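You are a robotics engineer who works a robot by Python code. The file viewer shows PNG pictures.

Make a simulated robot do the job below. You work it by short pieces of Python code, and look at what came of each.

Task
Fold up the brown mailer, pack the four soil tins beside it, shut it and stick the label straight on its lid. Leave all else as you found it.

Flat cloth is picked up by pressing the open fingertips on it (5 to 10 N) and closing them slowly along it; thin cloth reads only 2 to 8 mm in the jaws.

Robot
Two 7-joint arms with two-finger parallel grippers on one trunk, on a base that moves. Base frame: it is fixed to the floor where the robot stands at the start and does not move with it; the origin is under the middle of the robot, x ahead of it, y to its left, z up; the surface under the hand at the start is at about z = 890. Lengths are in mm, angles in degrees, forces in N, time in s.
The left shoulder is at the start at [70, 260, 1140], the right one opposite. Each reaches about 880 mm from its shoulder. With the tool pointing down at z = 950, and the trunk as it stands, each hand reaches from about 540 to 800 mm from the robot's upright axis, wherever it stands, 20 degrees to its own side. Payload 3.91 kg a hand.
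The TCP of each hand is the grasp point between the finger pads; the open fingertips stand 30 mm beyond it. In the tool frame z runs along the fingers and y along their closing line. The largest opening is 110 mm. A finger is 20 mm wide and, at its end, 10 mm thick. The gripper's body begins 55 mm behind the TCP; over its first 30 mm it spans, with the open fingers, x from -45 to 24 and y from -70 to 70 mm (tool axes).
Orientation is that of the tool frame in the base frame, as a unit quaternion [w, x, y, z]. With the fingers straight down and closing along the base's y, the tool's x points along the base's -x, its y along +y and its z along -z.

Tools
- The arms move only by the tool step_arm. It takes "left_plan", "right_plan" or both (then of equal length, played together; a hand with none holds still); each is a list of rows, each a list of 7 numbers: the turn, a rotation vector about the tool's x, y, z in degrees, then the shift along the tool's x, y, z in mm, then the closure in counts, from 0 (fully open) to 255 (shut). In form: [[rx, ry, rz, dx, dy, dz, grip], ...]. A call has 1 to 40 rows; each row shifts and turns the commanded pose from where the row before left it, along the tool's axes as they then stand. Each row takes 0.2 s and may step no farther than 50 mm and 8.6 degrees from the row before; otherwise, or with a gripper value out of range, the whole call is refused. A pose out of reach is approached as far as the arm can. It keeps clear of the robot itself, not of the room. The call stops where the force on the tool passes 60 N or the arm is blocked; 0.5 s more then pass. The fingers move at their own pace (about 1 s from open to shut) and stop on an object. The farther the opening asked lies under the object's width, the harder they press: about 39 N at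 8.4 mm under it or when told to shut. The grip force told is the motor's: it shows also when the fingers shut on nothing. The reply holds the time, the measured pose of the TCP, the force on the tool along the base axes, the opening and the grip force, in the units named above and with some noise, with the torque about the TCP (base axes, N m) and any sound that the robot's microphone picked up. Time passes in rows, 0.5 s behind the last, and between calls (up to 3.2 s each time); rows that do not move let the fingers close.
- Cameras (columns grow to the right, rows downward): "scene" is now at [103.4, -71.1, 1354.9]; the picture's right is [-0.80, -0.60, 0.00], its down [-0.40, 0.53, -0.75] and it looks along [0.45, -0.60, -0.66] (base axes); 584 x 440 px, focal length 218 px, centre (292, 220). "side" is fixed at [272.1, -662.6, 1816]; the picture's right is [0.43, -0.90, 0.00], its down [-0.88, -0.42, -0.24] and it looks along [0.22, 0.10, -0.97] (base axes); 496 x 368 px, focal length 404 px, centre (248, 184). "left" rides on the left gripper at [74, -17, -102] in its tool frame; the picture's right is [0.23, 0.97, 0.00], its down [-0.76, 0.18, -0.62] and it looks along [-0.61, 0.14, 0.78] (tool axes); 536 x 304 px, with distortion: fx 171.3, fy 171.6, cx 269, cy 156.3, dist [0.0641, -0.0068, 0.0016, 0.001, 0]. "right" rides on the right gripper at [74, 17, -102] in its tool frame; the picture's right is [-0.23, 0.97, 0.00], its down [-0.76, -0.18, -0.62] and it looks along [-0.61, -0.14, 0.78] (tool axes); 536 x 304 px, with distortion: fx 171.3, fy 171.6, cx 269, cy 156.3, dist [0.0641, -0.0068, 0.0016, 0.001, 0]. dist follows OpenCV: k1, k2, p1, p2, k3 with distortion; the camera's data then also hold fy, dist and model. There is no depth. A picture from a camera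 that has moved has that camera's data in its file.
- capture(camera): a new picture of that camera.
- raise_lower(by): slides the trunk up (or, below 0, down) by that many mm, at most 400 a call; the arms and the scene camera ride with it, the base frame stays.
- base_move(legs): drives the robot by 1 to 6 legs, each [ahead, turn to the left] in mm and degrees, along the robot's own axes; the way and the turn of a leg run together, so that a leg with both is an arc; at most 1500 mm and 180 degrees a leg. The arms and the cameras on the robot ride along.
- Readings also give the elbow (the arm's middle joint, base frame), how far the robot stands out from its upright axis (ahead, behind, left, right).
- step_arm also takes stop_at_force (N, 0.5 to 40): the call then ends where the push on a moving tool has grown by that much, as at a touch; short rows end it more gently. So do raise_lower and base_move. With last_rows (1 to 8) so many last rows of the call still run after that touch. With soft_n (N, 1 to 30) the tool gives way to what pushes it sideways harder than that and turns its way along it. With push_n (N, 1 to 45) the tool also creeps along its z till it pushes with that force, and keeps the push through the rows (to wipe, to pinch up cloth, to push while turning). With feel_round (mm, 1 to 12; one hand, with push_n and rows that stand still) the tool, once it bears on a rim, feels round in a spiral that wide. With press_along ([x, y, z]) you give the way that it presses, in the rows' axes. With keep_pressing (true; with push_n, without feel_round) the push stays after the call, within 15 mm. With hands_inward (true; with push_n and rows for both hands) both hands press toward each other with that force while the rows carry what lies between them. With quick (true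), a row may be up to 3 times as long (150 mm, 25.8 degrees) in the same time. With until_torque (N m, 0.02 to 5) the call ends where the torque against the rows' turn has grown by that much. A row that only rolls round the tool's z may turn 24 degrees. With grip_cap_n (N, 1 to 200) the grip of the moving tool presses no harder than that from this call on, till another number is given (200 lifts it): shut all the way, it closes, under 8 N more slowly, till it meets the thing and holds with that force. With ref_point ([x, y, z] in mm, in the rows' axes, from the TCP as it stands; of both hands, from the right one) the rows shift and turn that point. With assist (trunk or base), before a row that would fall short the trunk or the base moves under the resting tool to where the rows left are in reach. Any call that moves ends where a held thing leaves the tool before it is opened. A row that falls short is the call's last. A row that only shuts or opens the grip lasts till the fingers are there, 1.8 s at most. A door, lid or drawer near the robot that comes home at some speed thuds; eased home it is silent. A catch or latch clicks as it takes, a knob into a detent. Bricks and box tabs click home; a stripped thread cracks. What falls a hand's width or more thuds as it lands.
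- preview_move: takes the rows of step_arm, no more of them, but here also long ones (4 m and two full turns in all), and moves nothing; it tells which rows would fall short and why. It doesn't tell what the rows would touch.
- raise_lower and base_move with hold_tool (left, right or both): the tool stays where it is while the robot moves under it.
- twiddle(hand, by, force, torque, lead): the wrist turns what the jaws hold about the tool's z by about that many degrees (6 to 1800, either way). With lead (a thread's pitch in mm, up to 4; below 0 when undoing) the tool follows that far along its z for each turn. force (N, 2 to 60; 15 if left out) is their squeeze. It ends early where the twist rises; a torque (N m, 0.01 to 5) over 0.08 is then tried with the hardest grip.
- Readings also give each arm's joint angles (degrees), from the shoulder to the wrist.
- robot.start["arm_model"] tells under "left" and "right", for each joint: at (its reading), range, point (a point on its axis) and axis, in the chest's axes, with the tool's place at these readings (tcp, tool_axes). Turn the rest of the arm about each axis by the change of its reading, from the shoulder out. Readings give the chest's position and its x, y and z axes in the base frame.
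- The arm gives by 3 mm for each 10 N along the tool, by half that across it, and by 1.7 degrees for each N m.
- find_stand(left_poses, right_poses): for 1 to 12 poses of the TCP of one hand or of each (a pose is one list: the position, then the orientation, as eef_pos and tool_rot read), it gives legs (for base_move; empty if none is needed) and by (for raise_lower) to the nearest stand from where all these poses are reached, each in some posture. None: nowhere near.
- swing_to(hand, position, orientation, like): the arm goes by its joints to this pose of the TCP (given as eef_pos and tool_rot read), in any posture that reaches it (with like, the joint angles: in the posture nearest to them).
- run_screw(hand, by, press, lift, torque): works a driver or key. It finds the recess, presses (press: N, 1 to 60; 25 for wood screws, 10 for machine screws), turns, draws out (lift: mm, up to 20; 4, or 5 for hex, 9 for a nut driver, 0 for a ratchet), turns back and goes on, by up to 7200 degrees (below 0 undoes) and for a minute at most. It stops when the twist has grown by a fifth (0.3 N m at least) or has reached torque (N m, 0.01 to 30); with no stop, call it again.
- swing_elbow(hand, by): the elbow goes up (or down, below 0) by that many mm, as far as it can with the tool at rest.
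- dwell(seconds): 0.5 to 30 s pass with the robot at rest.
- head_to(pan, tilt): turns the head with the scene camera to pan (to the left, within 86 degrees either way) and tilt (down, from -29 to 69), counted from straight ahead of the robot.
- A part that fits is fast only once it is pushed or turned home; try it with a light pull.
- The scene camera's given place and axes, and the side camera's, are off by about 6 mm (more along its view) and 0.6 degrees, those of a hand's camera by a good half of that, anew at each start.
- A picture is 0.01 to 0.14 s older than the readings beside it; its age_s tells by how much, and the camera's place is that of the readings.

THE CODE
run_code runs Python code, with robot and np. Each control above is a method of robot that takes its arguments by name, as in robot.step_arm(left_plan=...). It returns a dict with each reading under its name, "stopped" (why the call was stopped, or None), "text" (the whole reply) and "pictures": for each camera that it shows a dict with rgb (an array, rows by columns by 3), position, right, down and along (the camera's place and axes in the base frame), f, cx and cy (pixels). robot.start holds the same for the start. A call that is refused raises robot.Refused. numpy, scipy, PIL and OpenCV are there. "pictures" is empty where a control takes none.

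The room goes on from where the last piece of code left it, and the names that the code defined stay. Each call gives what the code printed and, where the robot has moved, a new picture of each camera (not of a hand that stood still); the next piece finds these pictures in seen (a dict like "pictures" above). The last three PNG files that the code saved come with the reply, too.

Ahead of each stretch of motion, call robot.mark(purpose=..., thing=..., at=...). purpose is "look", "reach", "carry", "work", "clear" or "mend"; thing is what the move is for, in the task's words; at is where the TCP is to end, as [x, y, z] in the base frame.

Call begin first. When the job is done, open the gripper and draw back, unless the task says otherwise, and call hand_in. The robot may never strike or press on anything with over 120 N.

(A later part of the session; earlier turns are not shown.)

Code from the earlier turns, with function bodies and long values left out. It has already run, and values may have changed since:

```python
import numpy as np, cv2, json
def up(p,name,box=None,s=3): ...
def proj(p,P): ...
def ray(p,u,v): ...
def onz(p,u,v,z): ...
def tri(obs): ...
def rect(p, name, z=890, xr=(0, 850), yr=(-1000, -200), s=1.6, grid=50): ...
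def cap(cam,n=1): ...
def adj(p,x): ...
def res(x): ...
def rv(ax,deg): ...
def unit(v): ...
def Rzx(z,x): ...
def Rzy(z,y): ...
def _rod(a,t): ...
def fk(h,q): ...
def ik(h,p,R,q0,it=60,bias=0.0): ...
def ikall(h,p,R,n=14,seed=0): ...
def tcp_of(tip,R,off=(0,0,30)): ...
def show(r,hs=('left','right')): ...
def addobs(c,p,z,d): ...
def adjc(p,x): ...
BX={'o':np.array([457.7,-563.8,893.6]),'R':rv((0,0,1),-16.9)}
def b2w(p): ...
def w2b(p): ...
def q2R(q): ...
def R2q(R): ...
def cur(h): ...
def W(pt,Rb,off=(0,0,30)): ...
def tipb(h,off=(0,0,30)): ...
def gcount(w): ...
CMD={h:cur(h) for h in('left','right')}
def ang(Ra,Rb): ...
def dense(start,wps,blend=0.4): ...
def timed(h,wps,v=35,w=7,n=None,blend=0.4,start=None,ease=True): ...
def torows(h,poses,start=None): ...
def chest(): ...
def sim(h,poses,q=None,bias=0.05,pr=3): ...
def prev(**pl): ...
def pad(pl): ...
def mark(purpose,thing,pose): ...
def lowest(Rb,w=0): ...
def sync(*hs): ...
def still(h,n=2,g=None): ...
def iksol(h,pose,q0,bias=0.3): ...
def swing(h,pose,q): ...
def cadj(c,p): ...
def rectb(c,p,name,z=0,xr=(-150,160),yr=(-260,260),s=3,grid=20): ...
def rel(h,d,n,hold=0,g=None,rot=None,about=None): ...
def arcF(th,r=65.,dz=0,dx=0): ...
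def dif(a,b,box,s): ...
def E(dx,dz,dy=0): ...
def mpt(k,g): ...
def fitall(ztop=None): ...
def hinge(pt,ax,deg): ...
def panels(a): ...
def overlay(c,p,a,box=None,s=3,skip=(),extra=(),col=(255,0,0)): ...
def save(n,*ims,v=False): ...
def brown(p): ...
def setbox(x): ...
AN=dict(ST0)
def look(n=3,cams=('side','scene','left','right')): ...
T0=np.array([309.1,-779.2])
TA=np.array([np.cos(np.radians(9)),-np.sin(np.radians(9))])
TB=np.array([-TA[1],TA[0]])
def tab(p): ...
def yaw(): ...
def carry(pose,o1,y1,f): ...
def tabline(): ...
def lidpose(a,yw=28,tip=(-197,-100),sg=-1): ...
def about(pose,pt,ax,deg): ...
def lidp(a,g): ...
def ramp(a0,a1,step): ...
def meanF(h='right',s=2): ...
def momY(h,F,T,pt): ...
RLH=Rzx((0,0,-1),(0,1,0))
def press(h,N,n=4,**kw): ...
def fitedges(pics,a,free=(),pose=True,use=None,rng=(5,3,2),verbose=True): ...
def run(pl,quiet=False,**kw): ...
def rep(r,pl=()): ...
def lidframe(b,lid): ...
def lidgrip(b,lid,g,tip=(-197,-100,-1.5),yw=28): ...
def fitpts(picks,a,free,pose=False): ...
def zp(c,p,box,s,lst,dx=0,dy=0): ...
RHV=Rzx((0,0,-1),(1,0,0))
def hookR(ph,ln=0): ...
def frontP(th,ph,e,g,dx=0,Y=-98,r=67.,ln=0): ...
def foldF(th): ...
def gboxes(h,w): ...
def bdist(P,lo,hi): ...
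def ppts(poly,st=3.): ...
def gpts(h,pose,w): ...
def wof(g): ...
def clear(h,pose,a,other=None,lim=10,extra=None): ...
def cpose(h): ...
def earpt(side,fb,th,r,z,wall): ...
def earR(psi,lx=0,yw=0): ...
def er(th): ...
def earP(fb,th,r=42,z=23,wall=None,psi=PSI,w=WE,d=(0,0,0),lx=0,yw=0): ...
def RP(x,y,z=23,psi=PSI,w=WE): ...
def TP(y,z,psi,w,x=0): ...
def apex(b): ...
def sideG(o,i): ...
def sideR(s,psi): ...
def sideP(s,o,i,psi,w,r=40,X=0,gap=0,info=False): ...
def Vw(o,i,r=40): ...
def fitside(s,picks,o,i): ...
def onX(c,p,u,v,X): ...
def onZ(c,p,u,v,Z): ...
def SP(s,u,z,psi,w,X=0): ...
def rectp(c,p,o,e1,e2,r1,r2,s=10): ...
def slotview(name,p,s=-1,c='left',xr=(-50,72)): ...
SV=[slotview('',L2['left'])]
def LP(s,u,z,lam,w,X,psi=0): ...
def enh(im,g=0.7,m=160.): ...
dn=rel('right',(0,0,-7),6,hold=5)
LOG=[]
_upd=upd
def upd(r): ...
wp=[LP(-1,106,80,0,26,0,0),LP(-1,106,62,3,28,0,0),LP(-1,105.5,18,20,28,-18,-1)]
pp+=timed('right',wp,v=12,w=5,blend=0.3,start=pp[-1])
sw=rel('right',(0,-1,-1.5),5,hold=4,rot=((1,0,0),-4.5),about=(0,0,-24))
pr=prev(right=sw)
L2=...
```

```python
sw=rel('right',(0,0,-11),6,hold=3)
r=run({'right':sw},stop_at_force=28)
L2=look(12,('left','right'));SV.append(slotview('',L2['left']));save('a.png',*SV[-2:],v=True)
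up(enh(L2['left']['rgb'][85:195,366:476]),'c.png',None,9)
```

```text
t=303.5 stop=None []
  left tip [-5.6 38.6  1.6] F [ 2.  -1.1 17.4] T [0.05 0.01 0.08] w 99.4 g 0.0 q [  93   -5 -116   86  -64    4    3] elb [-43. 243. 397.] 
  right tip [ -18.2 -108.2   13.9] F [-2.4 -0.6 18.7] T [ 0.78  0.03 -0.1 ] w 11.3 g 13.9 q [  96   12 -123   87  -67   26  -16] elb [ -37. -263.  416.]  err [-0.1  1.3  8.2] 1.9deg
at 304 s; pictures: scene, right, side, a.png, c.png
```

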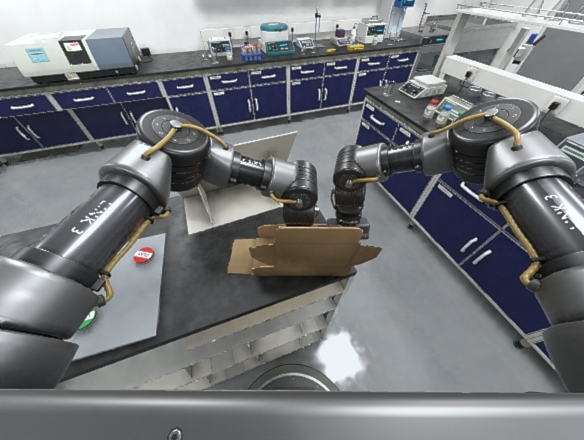

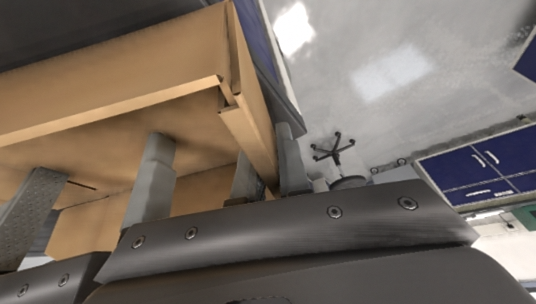

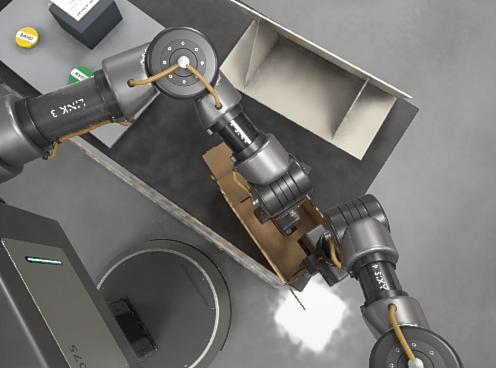

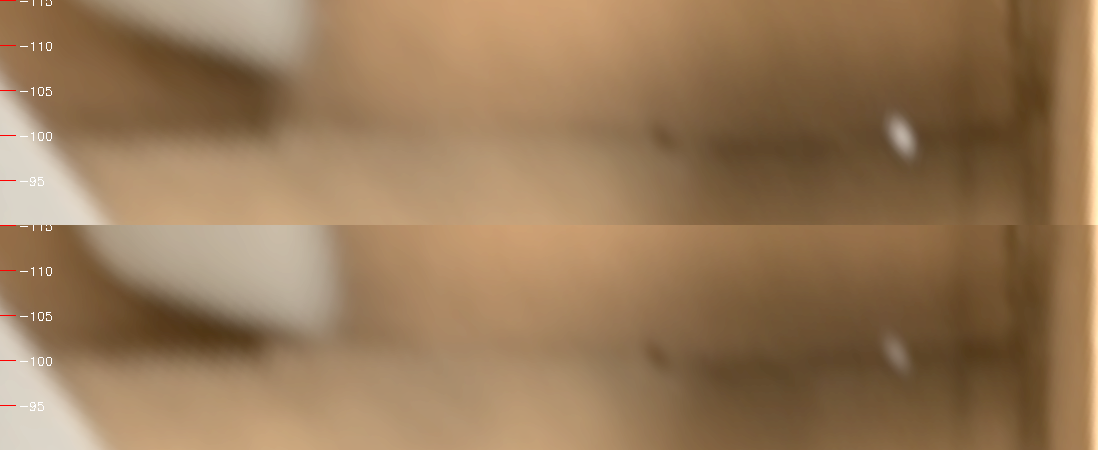

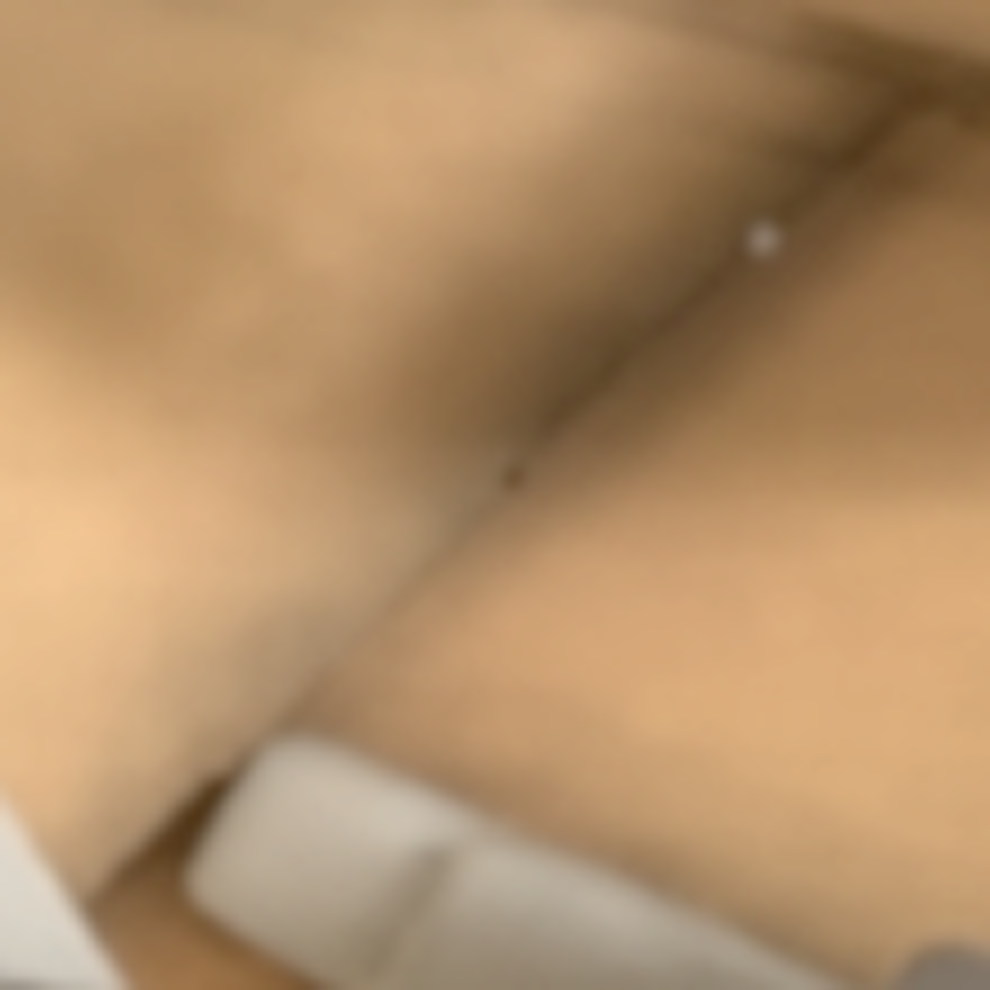

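```python
Ln=look(3)
x,a=fitedges({'side':Ln['side'],'scene':Ln['scene'],'left':Ln['left'],'right':Ln['right']},dict(AN,f=84,b=83,lid=2),free=('f','b','lid'),use=('iL','oL','f','eFL','tuck','dL','dR','eBL'),rng=(3,2,1.5))
setbox(x);AN.update(a)
def earRL(psi,yw=0): return rv((0,0,1),yw)@rv((1,0,0),-psi)@RLH
def earPL(fb,th,r=42,z=23,psi=45,w=66,d=(0,0,0)):
    wall=AN['f'] if fb>0 else AN['b'];y=w/2+(10 if th>90 else 0)
    pt=earpt(1,fb,th,r,z,wall)
    if th>90: A=earpt(1,fb,th,10,z,wall);Bq=earpt(1,fb,th,50,z,wall);X=fb*(w/2+10);pt=np.array([X,A[1]+(X-A[0])*(Bq[1]-A[1])/(Bq[0]-A[0]),pt[2]])
    return W(pt+np.array(d,float),earRL(psi),(-10,fb*y,30))+(gcount(w),)
sync('left');print(tipb('left'),tipb('right'))
R0=BX['R'].T@CMD['left'][1]
wpL=[W((0,44,45),R0)+(gcount(90),),W((22,80,92),rv((0,0,1),25)@R0)+(gcount(70),),W((50,160,88),earRL(22,-15))+(gcount(70),),earPL(1,0,d=(10,4,18),psi=42),earPL(1,0,d=(7,0,1))]
pL=timed('left',wpL,v=24,w=8,blend=0.4)
for i,ps in enumerate(pL):print(i,w2b(ps[0]+ps[1]@[0,0,30]).round(),clear('left',ps,AN,cur('right')+(gcount(11),),10))
arc=[earPL(1,t,er(t)) for t in(0,15,30,45,60,75,90,105,118,130)]
q=sim('left',pL+arc,pr=5);prev(left=pL+arc);
save('a.png',overlay('side',Ln['side'],AN,(170,100,370,325),s=4))
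```

```text
pose [ 423.3  -681.35  -29.74] {'f': 84.0, 'b': 81.1, 'lid': 4.5} n [('side', 208), ('scene', 139), ('left', 7), ('right', 27)] med 0.66
[-5.40740019 38.51075788  1.61740701] [ -19.48875252 -108.15020007   13.9339252 ]
0 [-5. 39.  8.] ['base/f+ 8', 'hand/body 4']
1 [-3. 41. 24.] ['hand/body 5']
2 [ 2. 47. 45.] ['hand/body 9']
3 [ 8. 58. 63.] []
4 [15. 69. 77.] []
5 [20. 80. 85.] []
6 [25. 91. 89.] []
7 [ 29. 103.  90.] []
8 [ 33. 114.  90.] []
9 [ 37. 125.  89.] []
10 [ 41. 136.  88.] []
11 [ 44. 146.  86.] []
12 [ 47. 154.  80.] []
13 [ 49. 159.  70.] []
14 [ 49. 158.  54.] ['eFL/f+ 9']
15 [ 49. 158.  37.] ['eFL/f+ 9']
16 [ 47. 155.  23.] ['eFL/f+ 8']
17 [ 46. 154.  16.] ['eFL/f+ 8', 'oL/f- 9']
0 [  93   -5 -115   87  -65    5    3] err 0.0 marg 18 elbow [-43. 250. 401.] wr [-12.  39. 306.]
5 [ 101    3 -110   91  -69   11   24] err 0.0 marg 15 elbow [-43. 301. 452.] wr [  9.  84. 381.]
10 [  97   20 -106   92  -64   16   45] err 0.0 marg 20 elbow [-53. 409. 427.] wr [ 51. 206. 375.]
15 [ 78  38 -95  94 -45  13  55] err 0.0 marg 39 elbow [-107.  517.  322.] wr [ 38. 342. 268.]
20 [ 70  41 -91  99 -41   9  54] err 0.0 marg 43 elbow [-130.  535.  287.] wr [  8. 354. 233.]
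25 [ 67  37 -88 103 -43   3  58] err 0.0 marg 41 elbow [-121.  515.  271.] wr [ -3. 316. 232.]
27 [ 67  35 -87 102 -43   2  58] err 0.0 marg 41 elbow [-116.  504.  266.] wr [ -2. 303. 230.]
every row is in reach
at 304 s; pictures: scene, side, a.png
```

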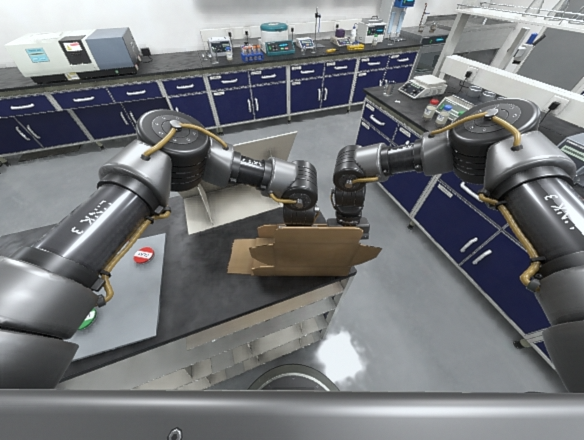

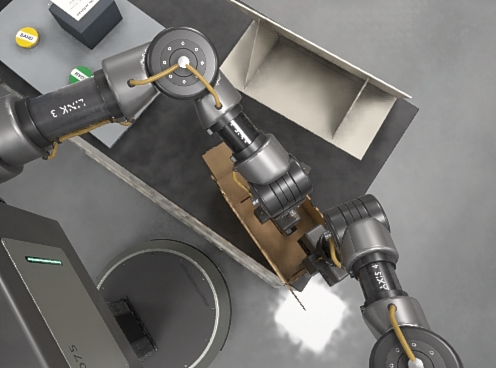

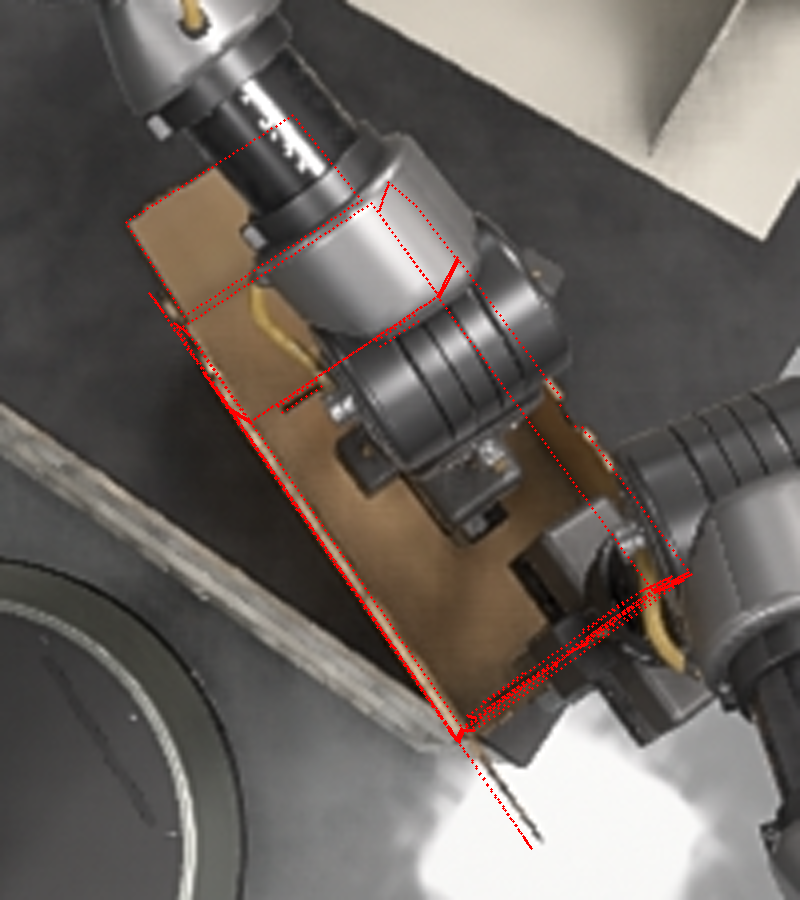

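```python
CMD['left']=(CMD['left'][0]-[0,0,5.1],CMD['left'][1])
pL=timed('left',wpL[:4],v=24,w=8,blend=0.4)
mark('reach','front left ear of the brown mailer',wpL[-1])
r=run({'left':pL})
Ln=look(4)
save('a.png',overlay('left',Ln['left'],AN,s=2))
```

```text
t=308.2 stop=None []
  left tip [ 52.  157.7  30.5] F [-0.8 -0.1 -0.5] T [0.01 0.03 0.  ] w 66.3 g 0.0 q [ 75  38 -94  93 -44  13  54] elb [-106.  519.  312.]  err [ 2.8 -0.2 -3.3] 0.4deg
  right tip [ -17.9 -107.9   12. ] F [-2.1 -0.4 17. ] T [ 0.78 -0.01 -0.09] w 11.3 g 14.6 q [  96   12 -123   87  -67   26  -16] elb [ -44. -260.  412.]
at 308 s; pictures: scene, left, side, a.png
```

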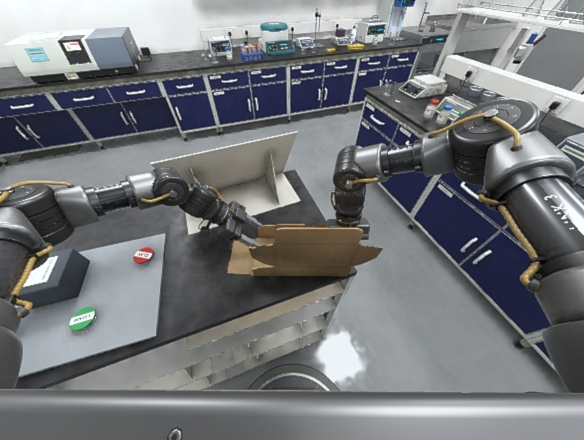

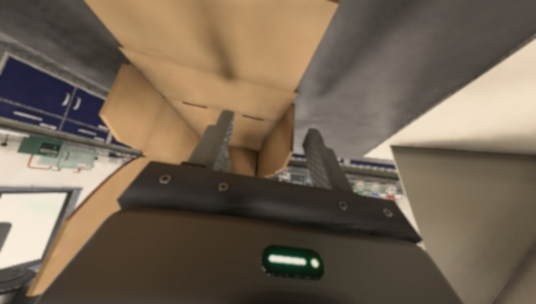

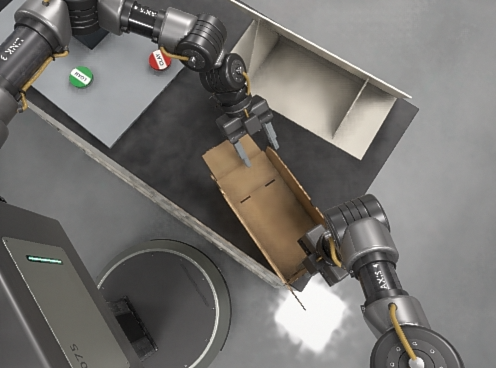

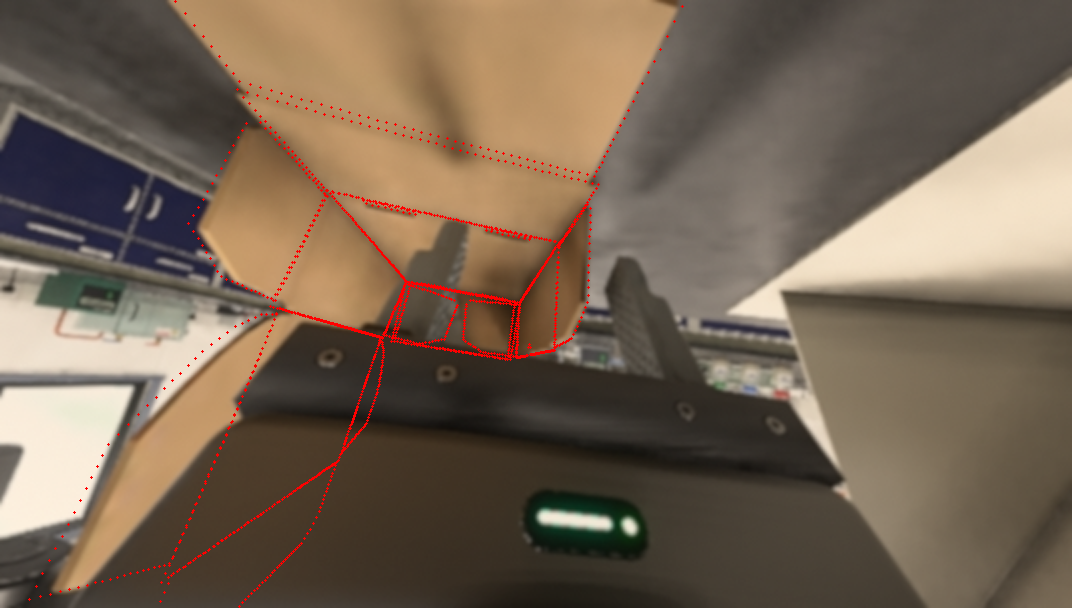

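```python
sync('left')
arc=[wpL[-1]]+[earPL(1,t,er(t)) for t in(0,15,30,45,60,75,90,105,118,130)]
mark('work','front left ear of the brown mailer',arc[-1])
r=run({'left':timed('left',arc,v=7,blend=0.35)+[arc[-1]]},stop_at_force=9)
Ln=look(3,('left','side'));im1=overlay('left',Ln['left'],dict(AN,eFL=128),s=2)
def RPL(x,y,z=23,psi=45,w=66): return W((x,y,z),earRL(psi),(-10,-w/2,30))+(gcount(w),)
wpB=[RPL(-36,135,25),RPL(-48,180,25),RPL(-85,183,25),RPL(-82,147,23)]
pA=timed('left',wpB,v=16,blend=0.4)
print([clear('left',ps,dict(AN,eFL=65),None,7) for ps in pA[4:]])
if not r['stopped']:
    mark('reach','back left ear of the brown mailer',pA[-1])
    r=run({'left':pA})
Ln=look(6,('left','side'))
save('a.png',im1,overlay('left',Ln['left'],dict(AN,eFL=65),s=2),v=True)
up(Ln['left'],'b.png',(180,0,536,130),3)
```

```text
t=313.1 stop=None []
  left tip [ 0.6 92.9 16.7] F [ 0.2  2.1 -0.5] T [ 0.   -0.02  0.08] w 66.5 g 0.1 q [ 70  36 -93 103 -39   2  60] elb [-108.  504.  284.]  err [ 0.6 -0.4 -2.2] 0.2deg
  right tip [ -17.8 -107.9   11.9] F [-2.2 -2.4 16.6] T [ 0.82 -0.   -0.1 ] w 11.3 g 13.7 q [  96   12 -123   87  -67   26  -16] elb [ -38. -263.  414.] 
[[], [], [], [], [], [], [], []]
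t=315.9 stop=None []
  left tip [-50.5 152.9  16.1] F [-0.2  0.4  0. ] T [ 0.02 -0.02  0.02] w 66.0 g 0.1 q [ 67  47 -93 114 -38   1  57] elb [-152.  563.  282.]  err [-1.4 -1.2  0.3] 0.3deg
  right tip [ -17.8 -107.9   11.8] F [-0.6 -0.8 17.2] T [ 0.81  0.07 -0.09] w 11.3 g 14.1 q [  95   12 -123   87  -67   26  -16] elb [ -40. -260.  411.]
at 316 s; pictures: scene, left, side, a.png, b.png
```

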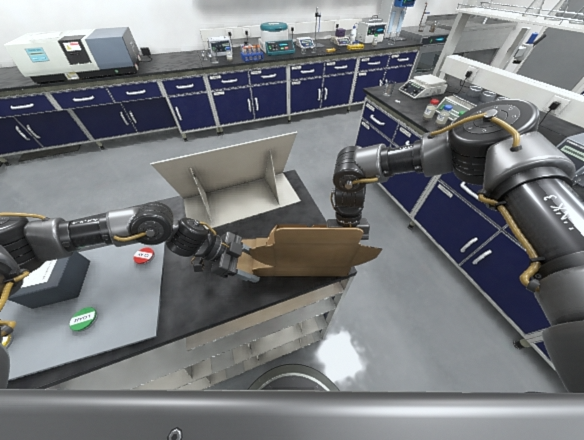

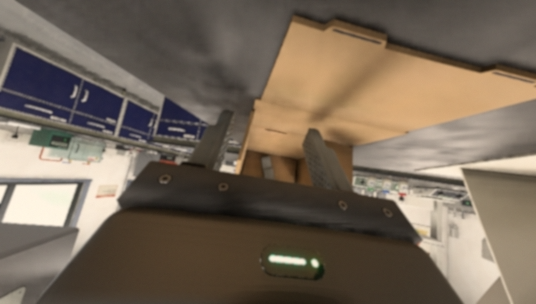

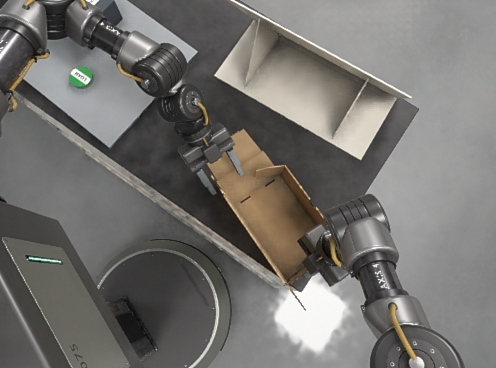

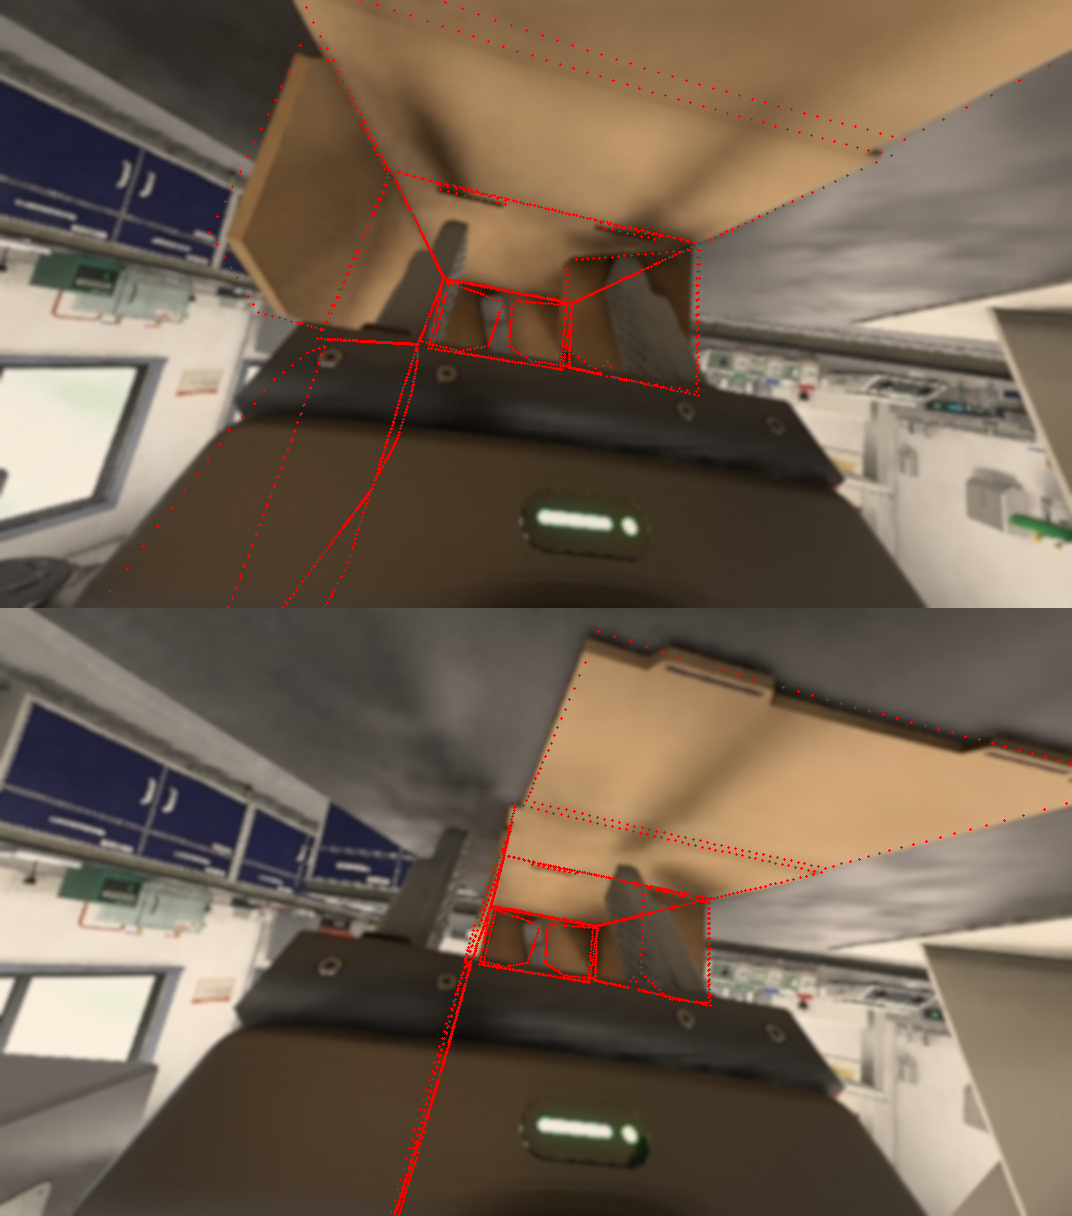

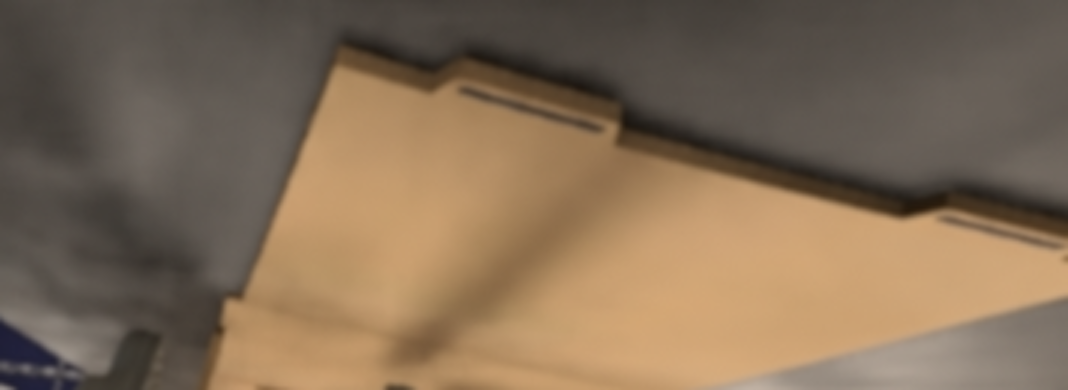

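```python
arcB=[earPL(-1,t,er(t)) for t in(0,15,30,45,60,75,90,105,118,130,140,145)]
last=(arcB[-1][0]+BX['R']@[0,-6,0],arcB[-1][1],gcount(72))
print([clear('left',ps,dict(AN,eBL=t,eFL=max(t,65)),cur('right')+(gcount(11),),1) for ps,t in zip(arcB+[last],(0,15,30,45,60,75,90,105,118,130,140,145,150))])
mark('work','left ears of the brown mailer',last)
r=run({'left':timed('left',arcB+[last],v=6,blend=0.35)+[last]*3},stop_at_force=9)
Ln=look(3,('left','side'))
a=dict(AN,eFL=150,eBL=150)
save('a.png',overlay('left',Ln['left'],a,s=2))
save('b.png',overlay('side',Ln['side'],a,(180,110,350,300),s=5))
```

```text
[['eBL/f- -0'], [], [], [], [], [], [], [], [], [], [], [], []]
t=321.6 stop=None []
  left tip [-0.4 70.8 19.1] F [-0.8  1.2 -0.3] T [0.07 0.   0.02] w 72.0 g 0.1 q [ 70  32 -92 102 -40   0  62] elb [-100.  483.  278.]  err [-0.3 -0.3 -0.1] 0.4deg
  right tip [ -17.7 -107.9   11.8] F [-0.9 -2.1 15.8] T [ 0.75  0.   -0.07] w 11.3 g 14.1 q [  96   12 -123   87  -67   26  -16] elb [ -39. -263.  411.]
at 322 s; pictures: scene, left, side, a.png, b.png
```

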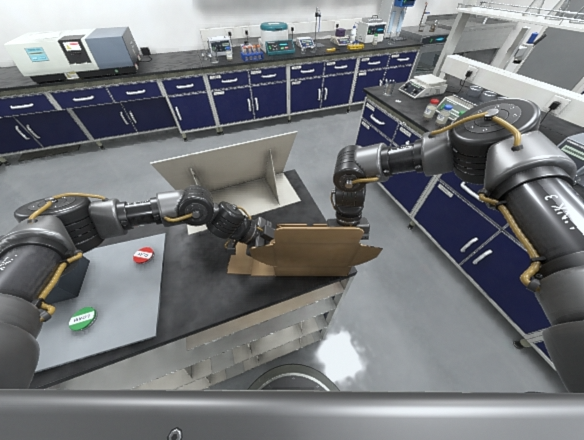

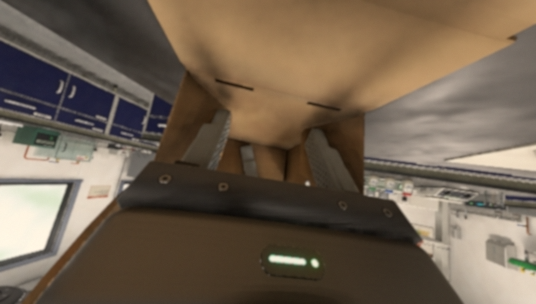

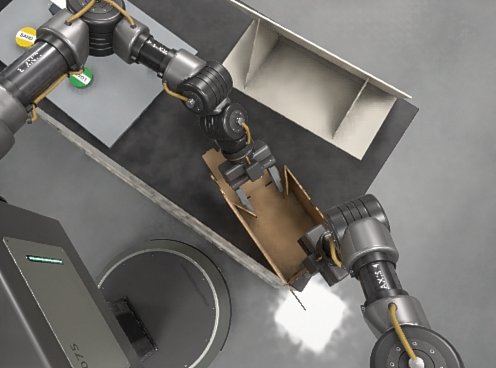

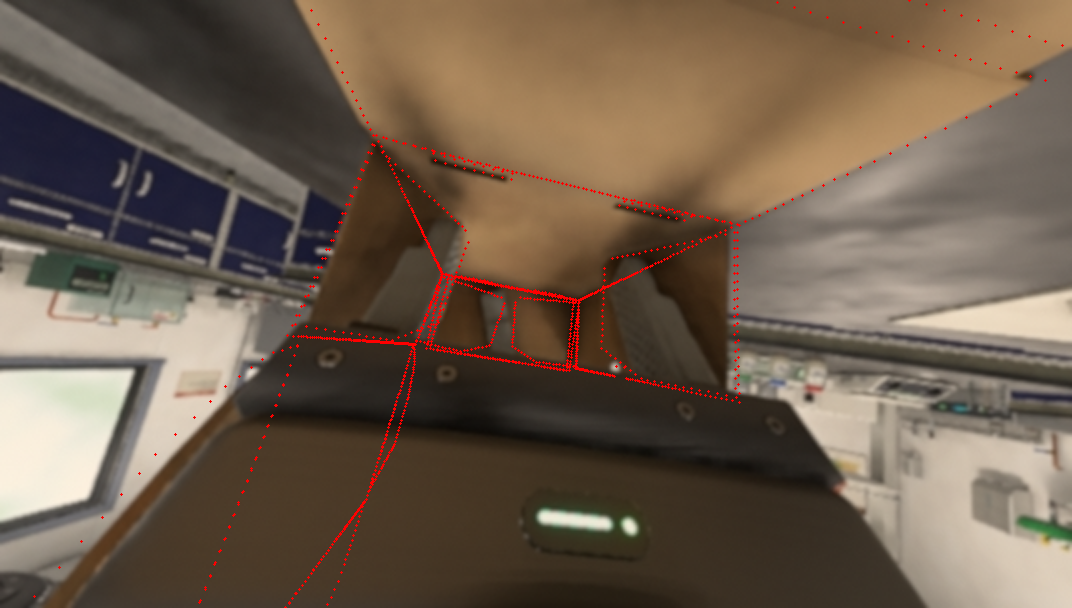

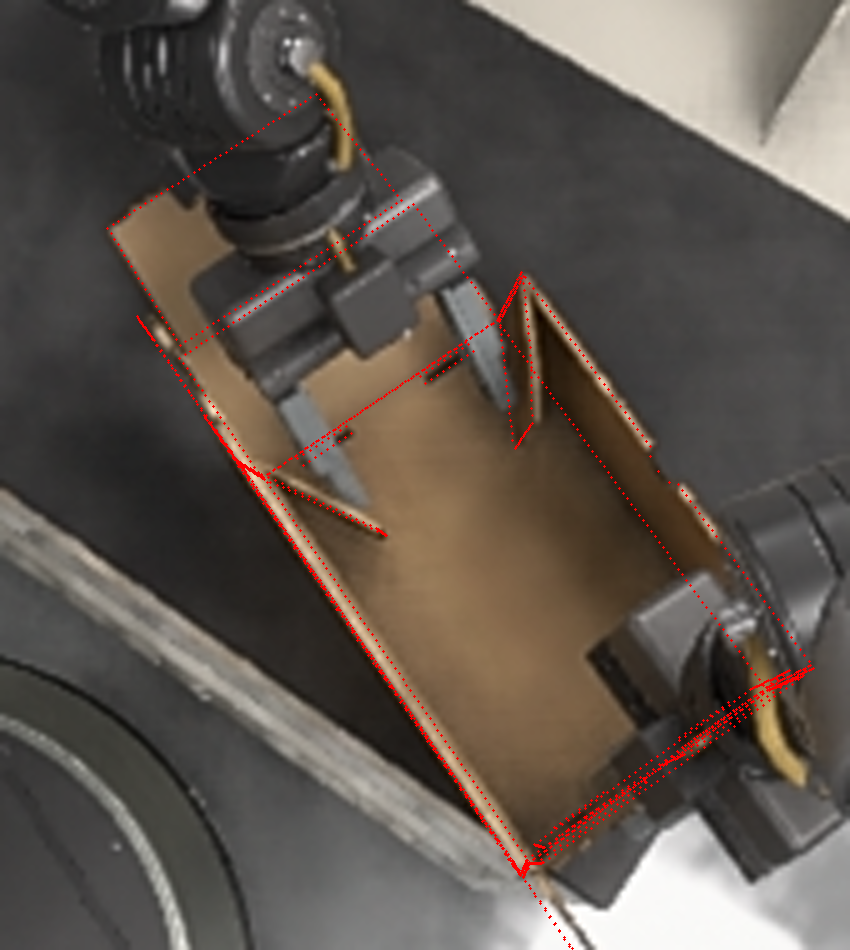

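```python
r=robot.dwell(seconds=6);upd(r)
ys=[2,6,12,18,24,29,33,36,38.5,41,43,45,47,49,52,56]
r=run({'left':[rel('left',(0,y,0),1)[0] for y in ys]})
Ln=look(4)
a=dict(AN,eFL=90,eBL=90,f=85,b=84,lid=1)
save('a.png',overlay('left',Ln['left'],a,(150,60,400,220),s=4))
save('b.png',overlay('side',Ln['side'],a,(180,110,350,300),s=5))
```

```text
t=331.1 stop=None []
  left tip [  0.  125.6  18.9] F [-0.1  0.5 -0.5] T [ 0.    0.01 -0.02] w 72.1 g 0.1 q [ 70  40 -93 104 -39   5  58] elb [-124.  526.  285.]  err [ 0.  -1.5 -0.3] 0.3deg
  right tip [ -17.5 -107.8   11.7] F [-1.6 -1.3 16.5] T [ 0.83 -0.03 -0.13] w 11.3 g 14.2 q [  95   11 -123   87  -67   26  -16] elb [ -42. -260.  413.]
at 331 s; pictures: scene, left, side, a.png, b.png
```

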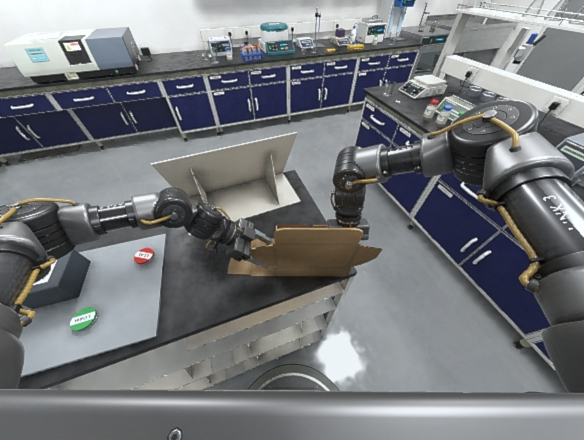

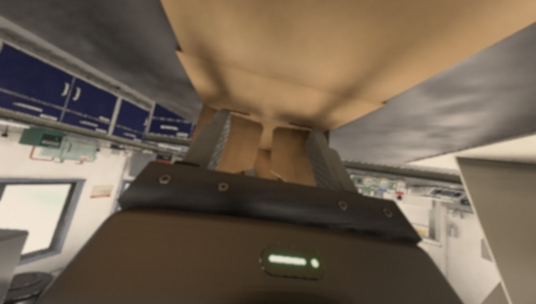

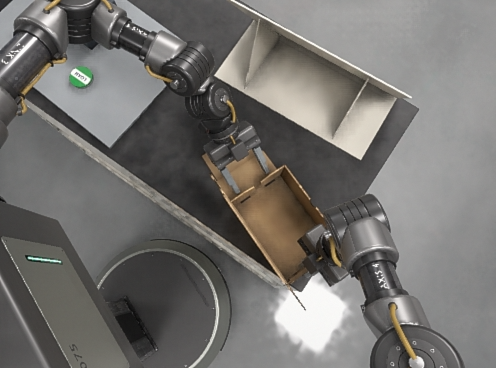

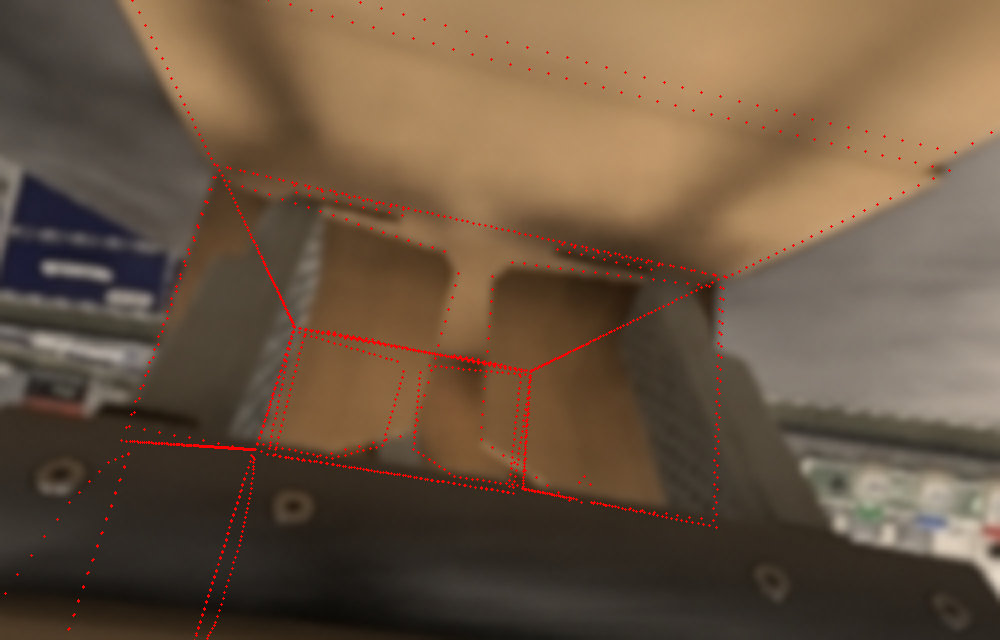

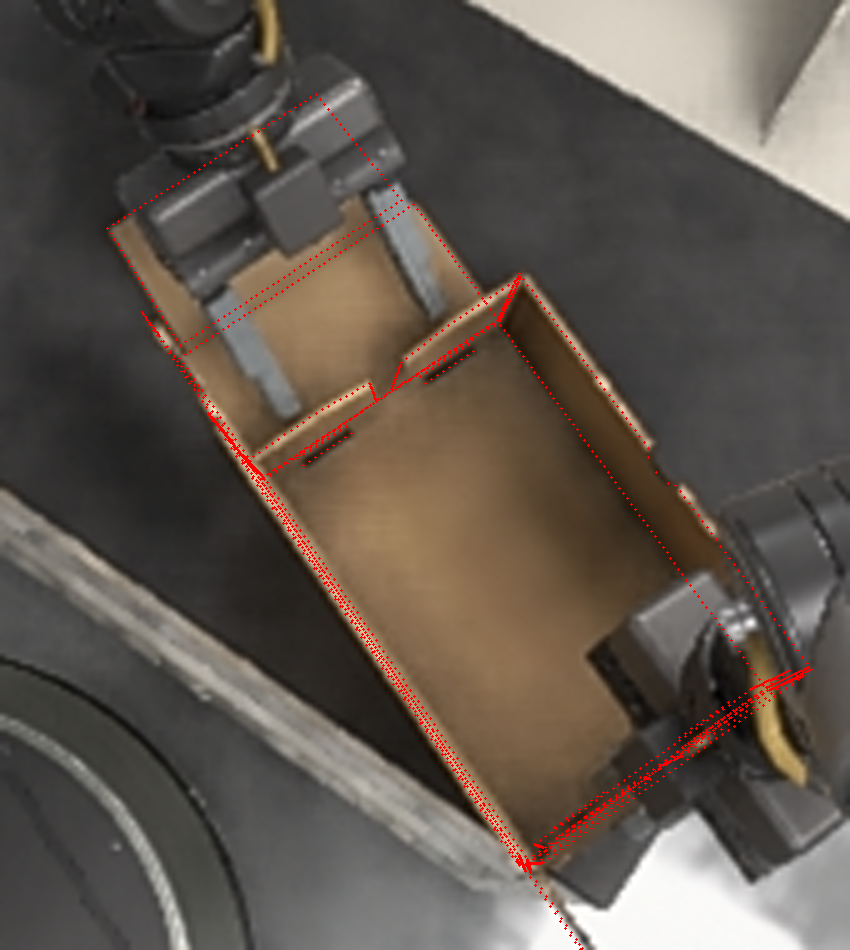

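```python
AN.update(eFL=88,eBL=88,f=85,b=84,lid=1)
RH0=cpose('right');print(w2b(RH0[0]+RH0[1]@[0,0,30]),wof(RH0[2]))
def rollR(ro,dz):
    p,R=about(RH0,(0,-111,-3),(1,0,0),ro);return (p+[0,0,dz],R,RH0[2])
rollup=[rollR(ro,dz) for ro,dz in[(0.5,2.5),(1.5,5),(3,7),(5,8),(7.5,8.5),(10,8.5),(12.5,8.5),(15,8.5),(17,8.5),(18.3,8.5),(19,8.5)]]
def HK(u,z,psi,w,yw=0): return W((0,u,z),rv((1,0,0),-psi)@rv((0,0,1),yw)@RHV,(0,w/2+10,30))+(gcount(w),)
outL=[W((5,215,45),earRL(45,-8))+(gcount(50),),W((5,285,62),rv((1,0,0),-52)@rv((0,0,1),45)@RHV)+(gcount(20),),HK(272,44,60,10)]
pO=timed('left',outL,v=26,w=8,blend=0.4);print(len(pO))
ST3=np.array([[325,40,0],[325,460,0]]);
def tabp(a,b,z): return np.r_[T0[:2]+a*TA[:2]+b*TB[:2],890+z]
stand=np.array([tabp(a,b,z) for a in(325,345) for b in np.arange(40,470,10) for z in(0,30,60,100)])
for i,ps in enumerate(pO+[HK(222,42,60,10)]):
    if i%2==0 or i>=len(pO)-1:print(i,w2b(ps[0]+ps[1]@[0,0,30]).round(),clear('left',ps,AN,None,22,{'stand':stand}))
q=sim('left',pO+[HK(222,42,60,10)],pr=5)
prev(left=pO);prev(right=rollup);
```

```text
[ -19.30335303 -110.41532434    5.73034335] 8.000000000000004
16
0 [  0. 134.  21.] ['eFL/f+ 21', 'eBL/f- 22', 'oL/f- 14', 'dL/body 15', 'bench 16']
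2 [  3. 176.  34.] []
4 [  5. 225.  47.] []
6 [  5. 255.  54.] []
8 [  5. 276.  57.] ['stand/cam 22']
10 [  4. 283.  52.] ['stand/cam 10']
12 [  2. 281.  42.] ['stand/cam -1']
14 [  0. 280.  33.] ['stand/cam -5', 'bench 18']
15 [  0. 279.  31.] ['stand/cam -6', 'bench 17']
16 [ -0. 229.  29.] ['iL/f- 16', 'stand/cam 4', 'bench 15']
0 [ 70  41 -92 103 -40   6  57] err 0.0 marg 41 elbow [-126.  534.  289.] wr [ -4. 341. 235.]
5 [ 74  53 -92 101 -45  22  28] err 0.0 marg 39 elbow [-171.  593.  322.] wr [ -2. 442. 265.]
10 [ 70  60 -92  99 -37  30 -16] err 0.0 marg 45 elbow [-210.  622.  318.] wr [-26. 500. 242.]
15 [ 65  59 -92  94 -32  35 -50] err 0.0 marg 50 elbow [-212.  618.  298.] wr [-29. 508. 202.]
16 [ 63  54 -90  97 -30  29 -46] err 0.0 marg 47 elbow [-196.  601.  283.] wr [-26. 466. 196.]
every row is in reach
every row is in reach
at 331 s; pictures: scene, side
```

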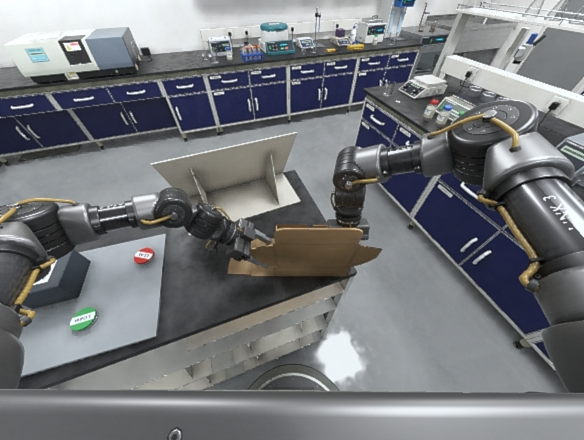

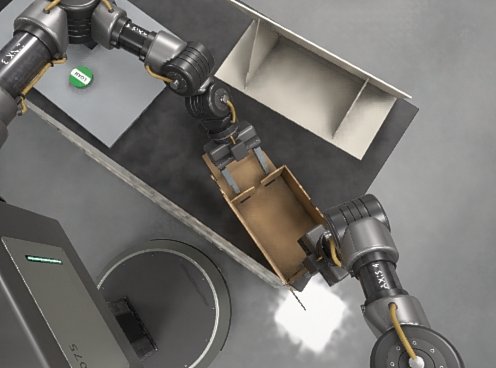

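```python
def yawp(ps,deg,dx=0,off=(0,0,30)):
    pt=w2b(ps[0]+ps[1]@np.array(off,float));p,R=about(ps,pt,(0,0,1),deg);return (p+BX['R']@[dx,0,0],R,ps[2])
outL=[W((0,215,45),earRL(45,-3))+(gcount(50),),yawp(W((0,285,62),rv((1,0,0),-52)@rv((0,0,1),40)@RHV)+(gcount(20),),10,-8),yawp(HK(272,44,60,10),16,-10)]
pO=timed('left',outL,v=26,w=8,blend=0.4)
hk=yawp(HK(222,42,60,10),16,-8)
print([clear('left',ps,AN,None,14,{'stand':stand}) for ps in pO[4:]+[hk]])
pr=prev(left=pO)
mark('reach','left side wall of the brown mailer',hk)
k=len(pO)-5
r=run({'left':pO,'right':still('right',k)+rollup})
Ln=look(3)
save('a.png',overlay('left',Ln['left'],None,s=2),overlay('right',Ln['right'],None,s=2),v=True)
save('b.png',overlay('side',Ln['side'],AN,(160,90,370,320),s=4))
```

```text
[[], [], [], [], [], [], [], [], [], [], [], [], []]
every row is in reach
t=336.6 stop=None []
  left tip [-10.6 277.4  31.7] F [-0.4  0.7  0.2] T [ 0.04 -0.01  0.  ] w 10.3 g 0.0 q [ 62  66 -97 108 -14  18 -37] elb [-249.  644.  309.]  err [-0.6 -2.2  0.8] 0.4deg
  right tip [ -20.6 -113.4   15.1] F [-0.7 -0.2 -0.4] T [-0.08 -0.02 -0.01] w 9.6 g 6.0 q [  93   24 -119   92  -58   26  -24] elb [ -58. -345.  398.]  err [-1.1 -0.   1.1] 0.4deg
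at 337 s; pictures: scene, right, left, side, a.png, b.png
```

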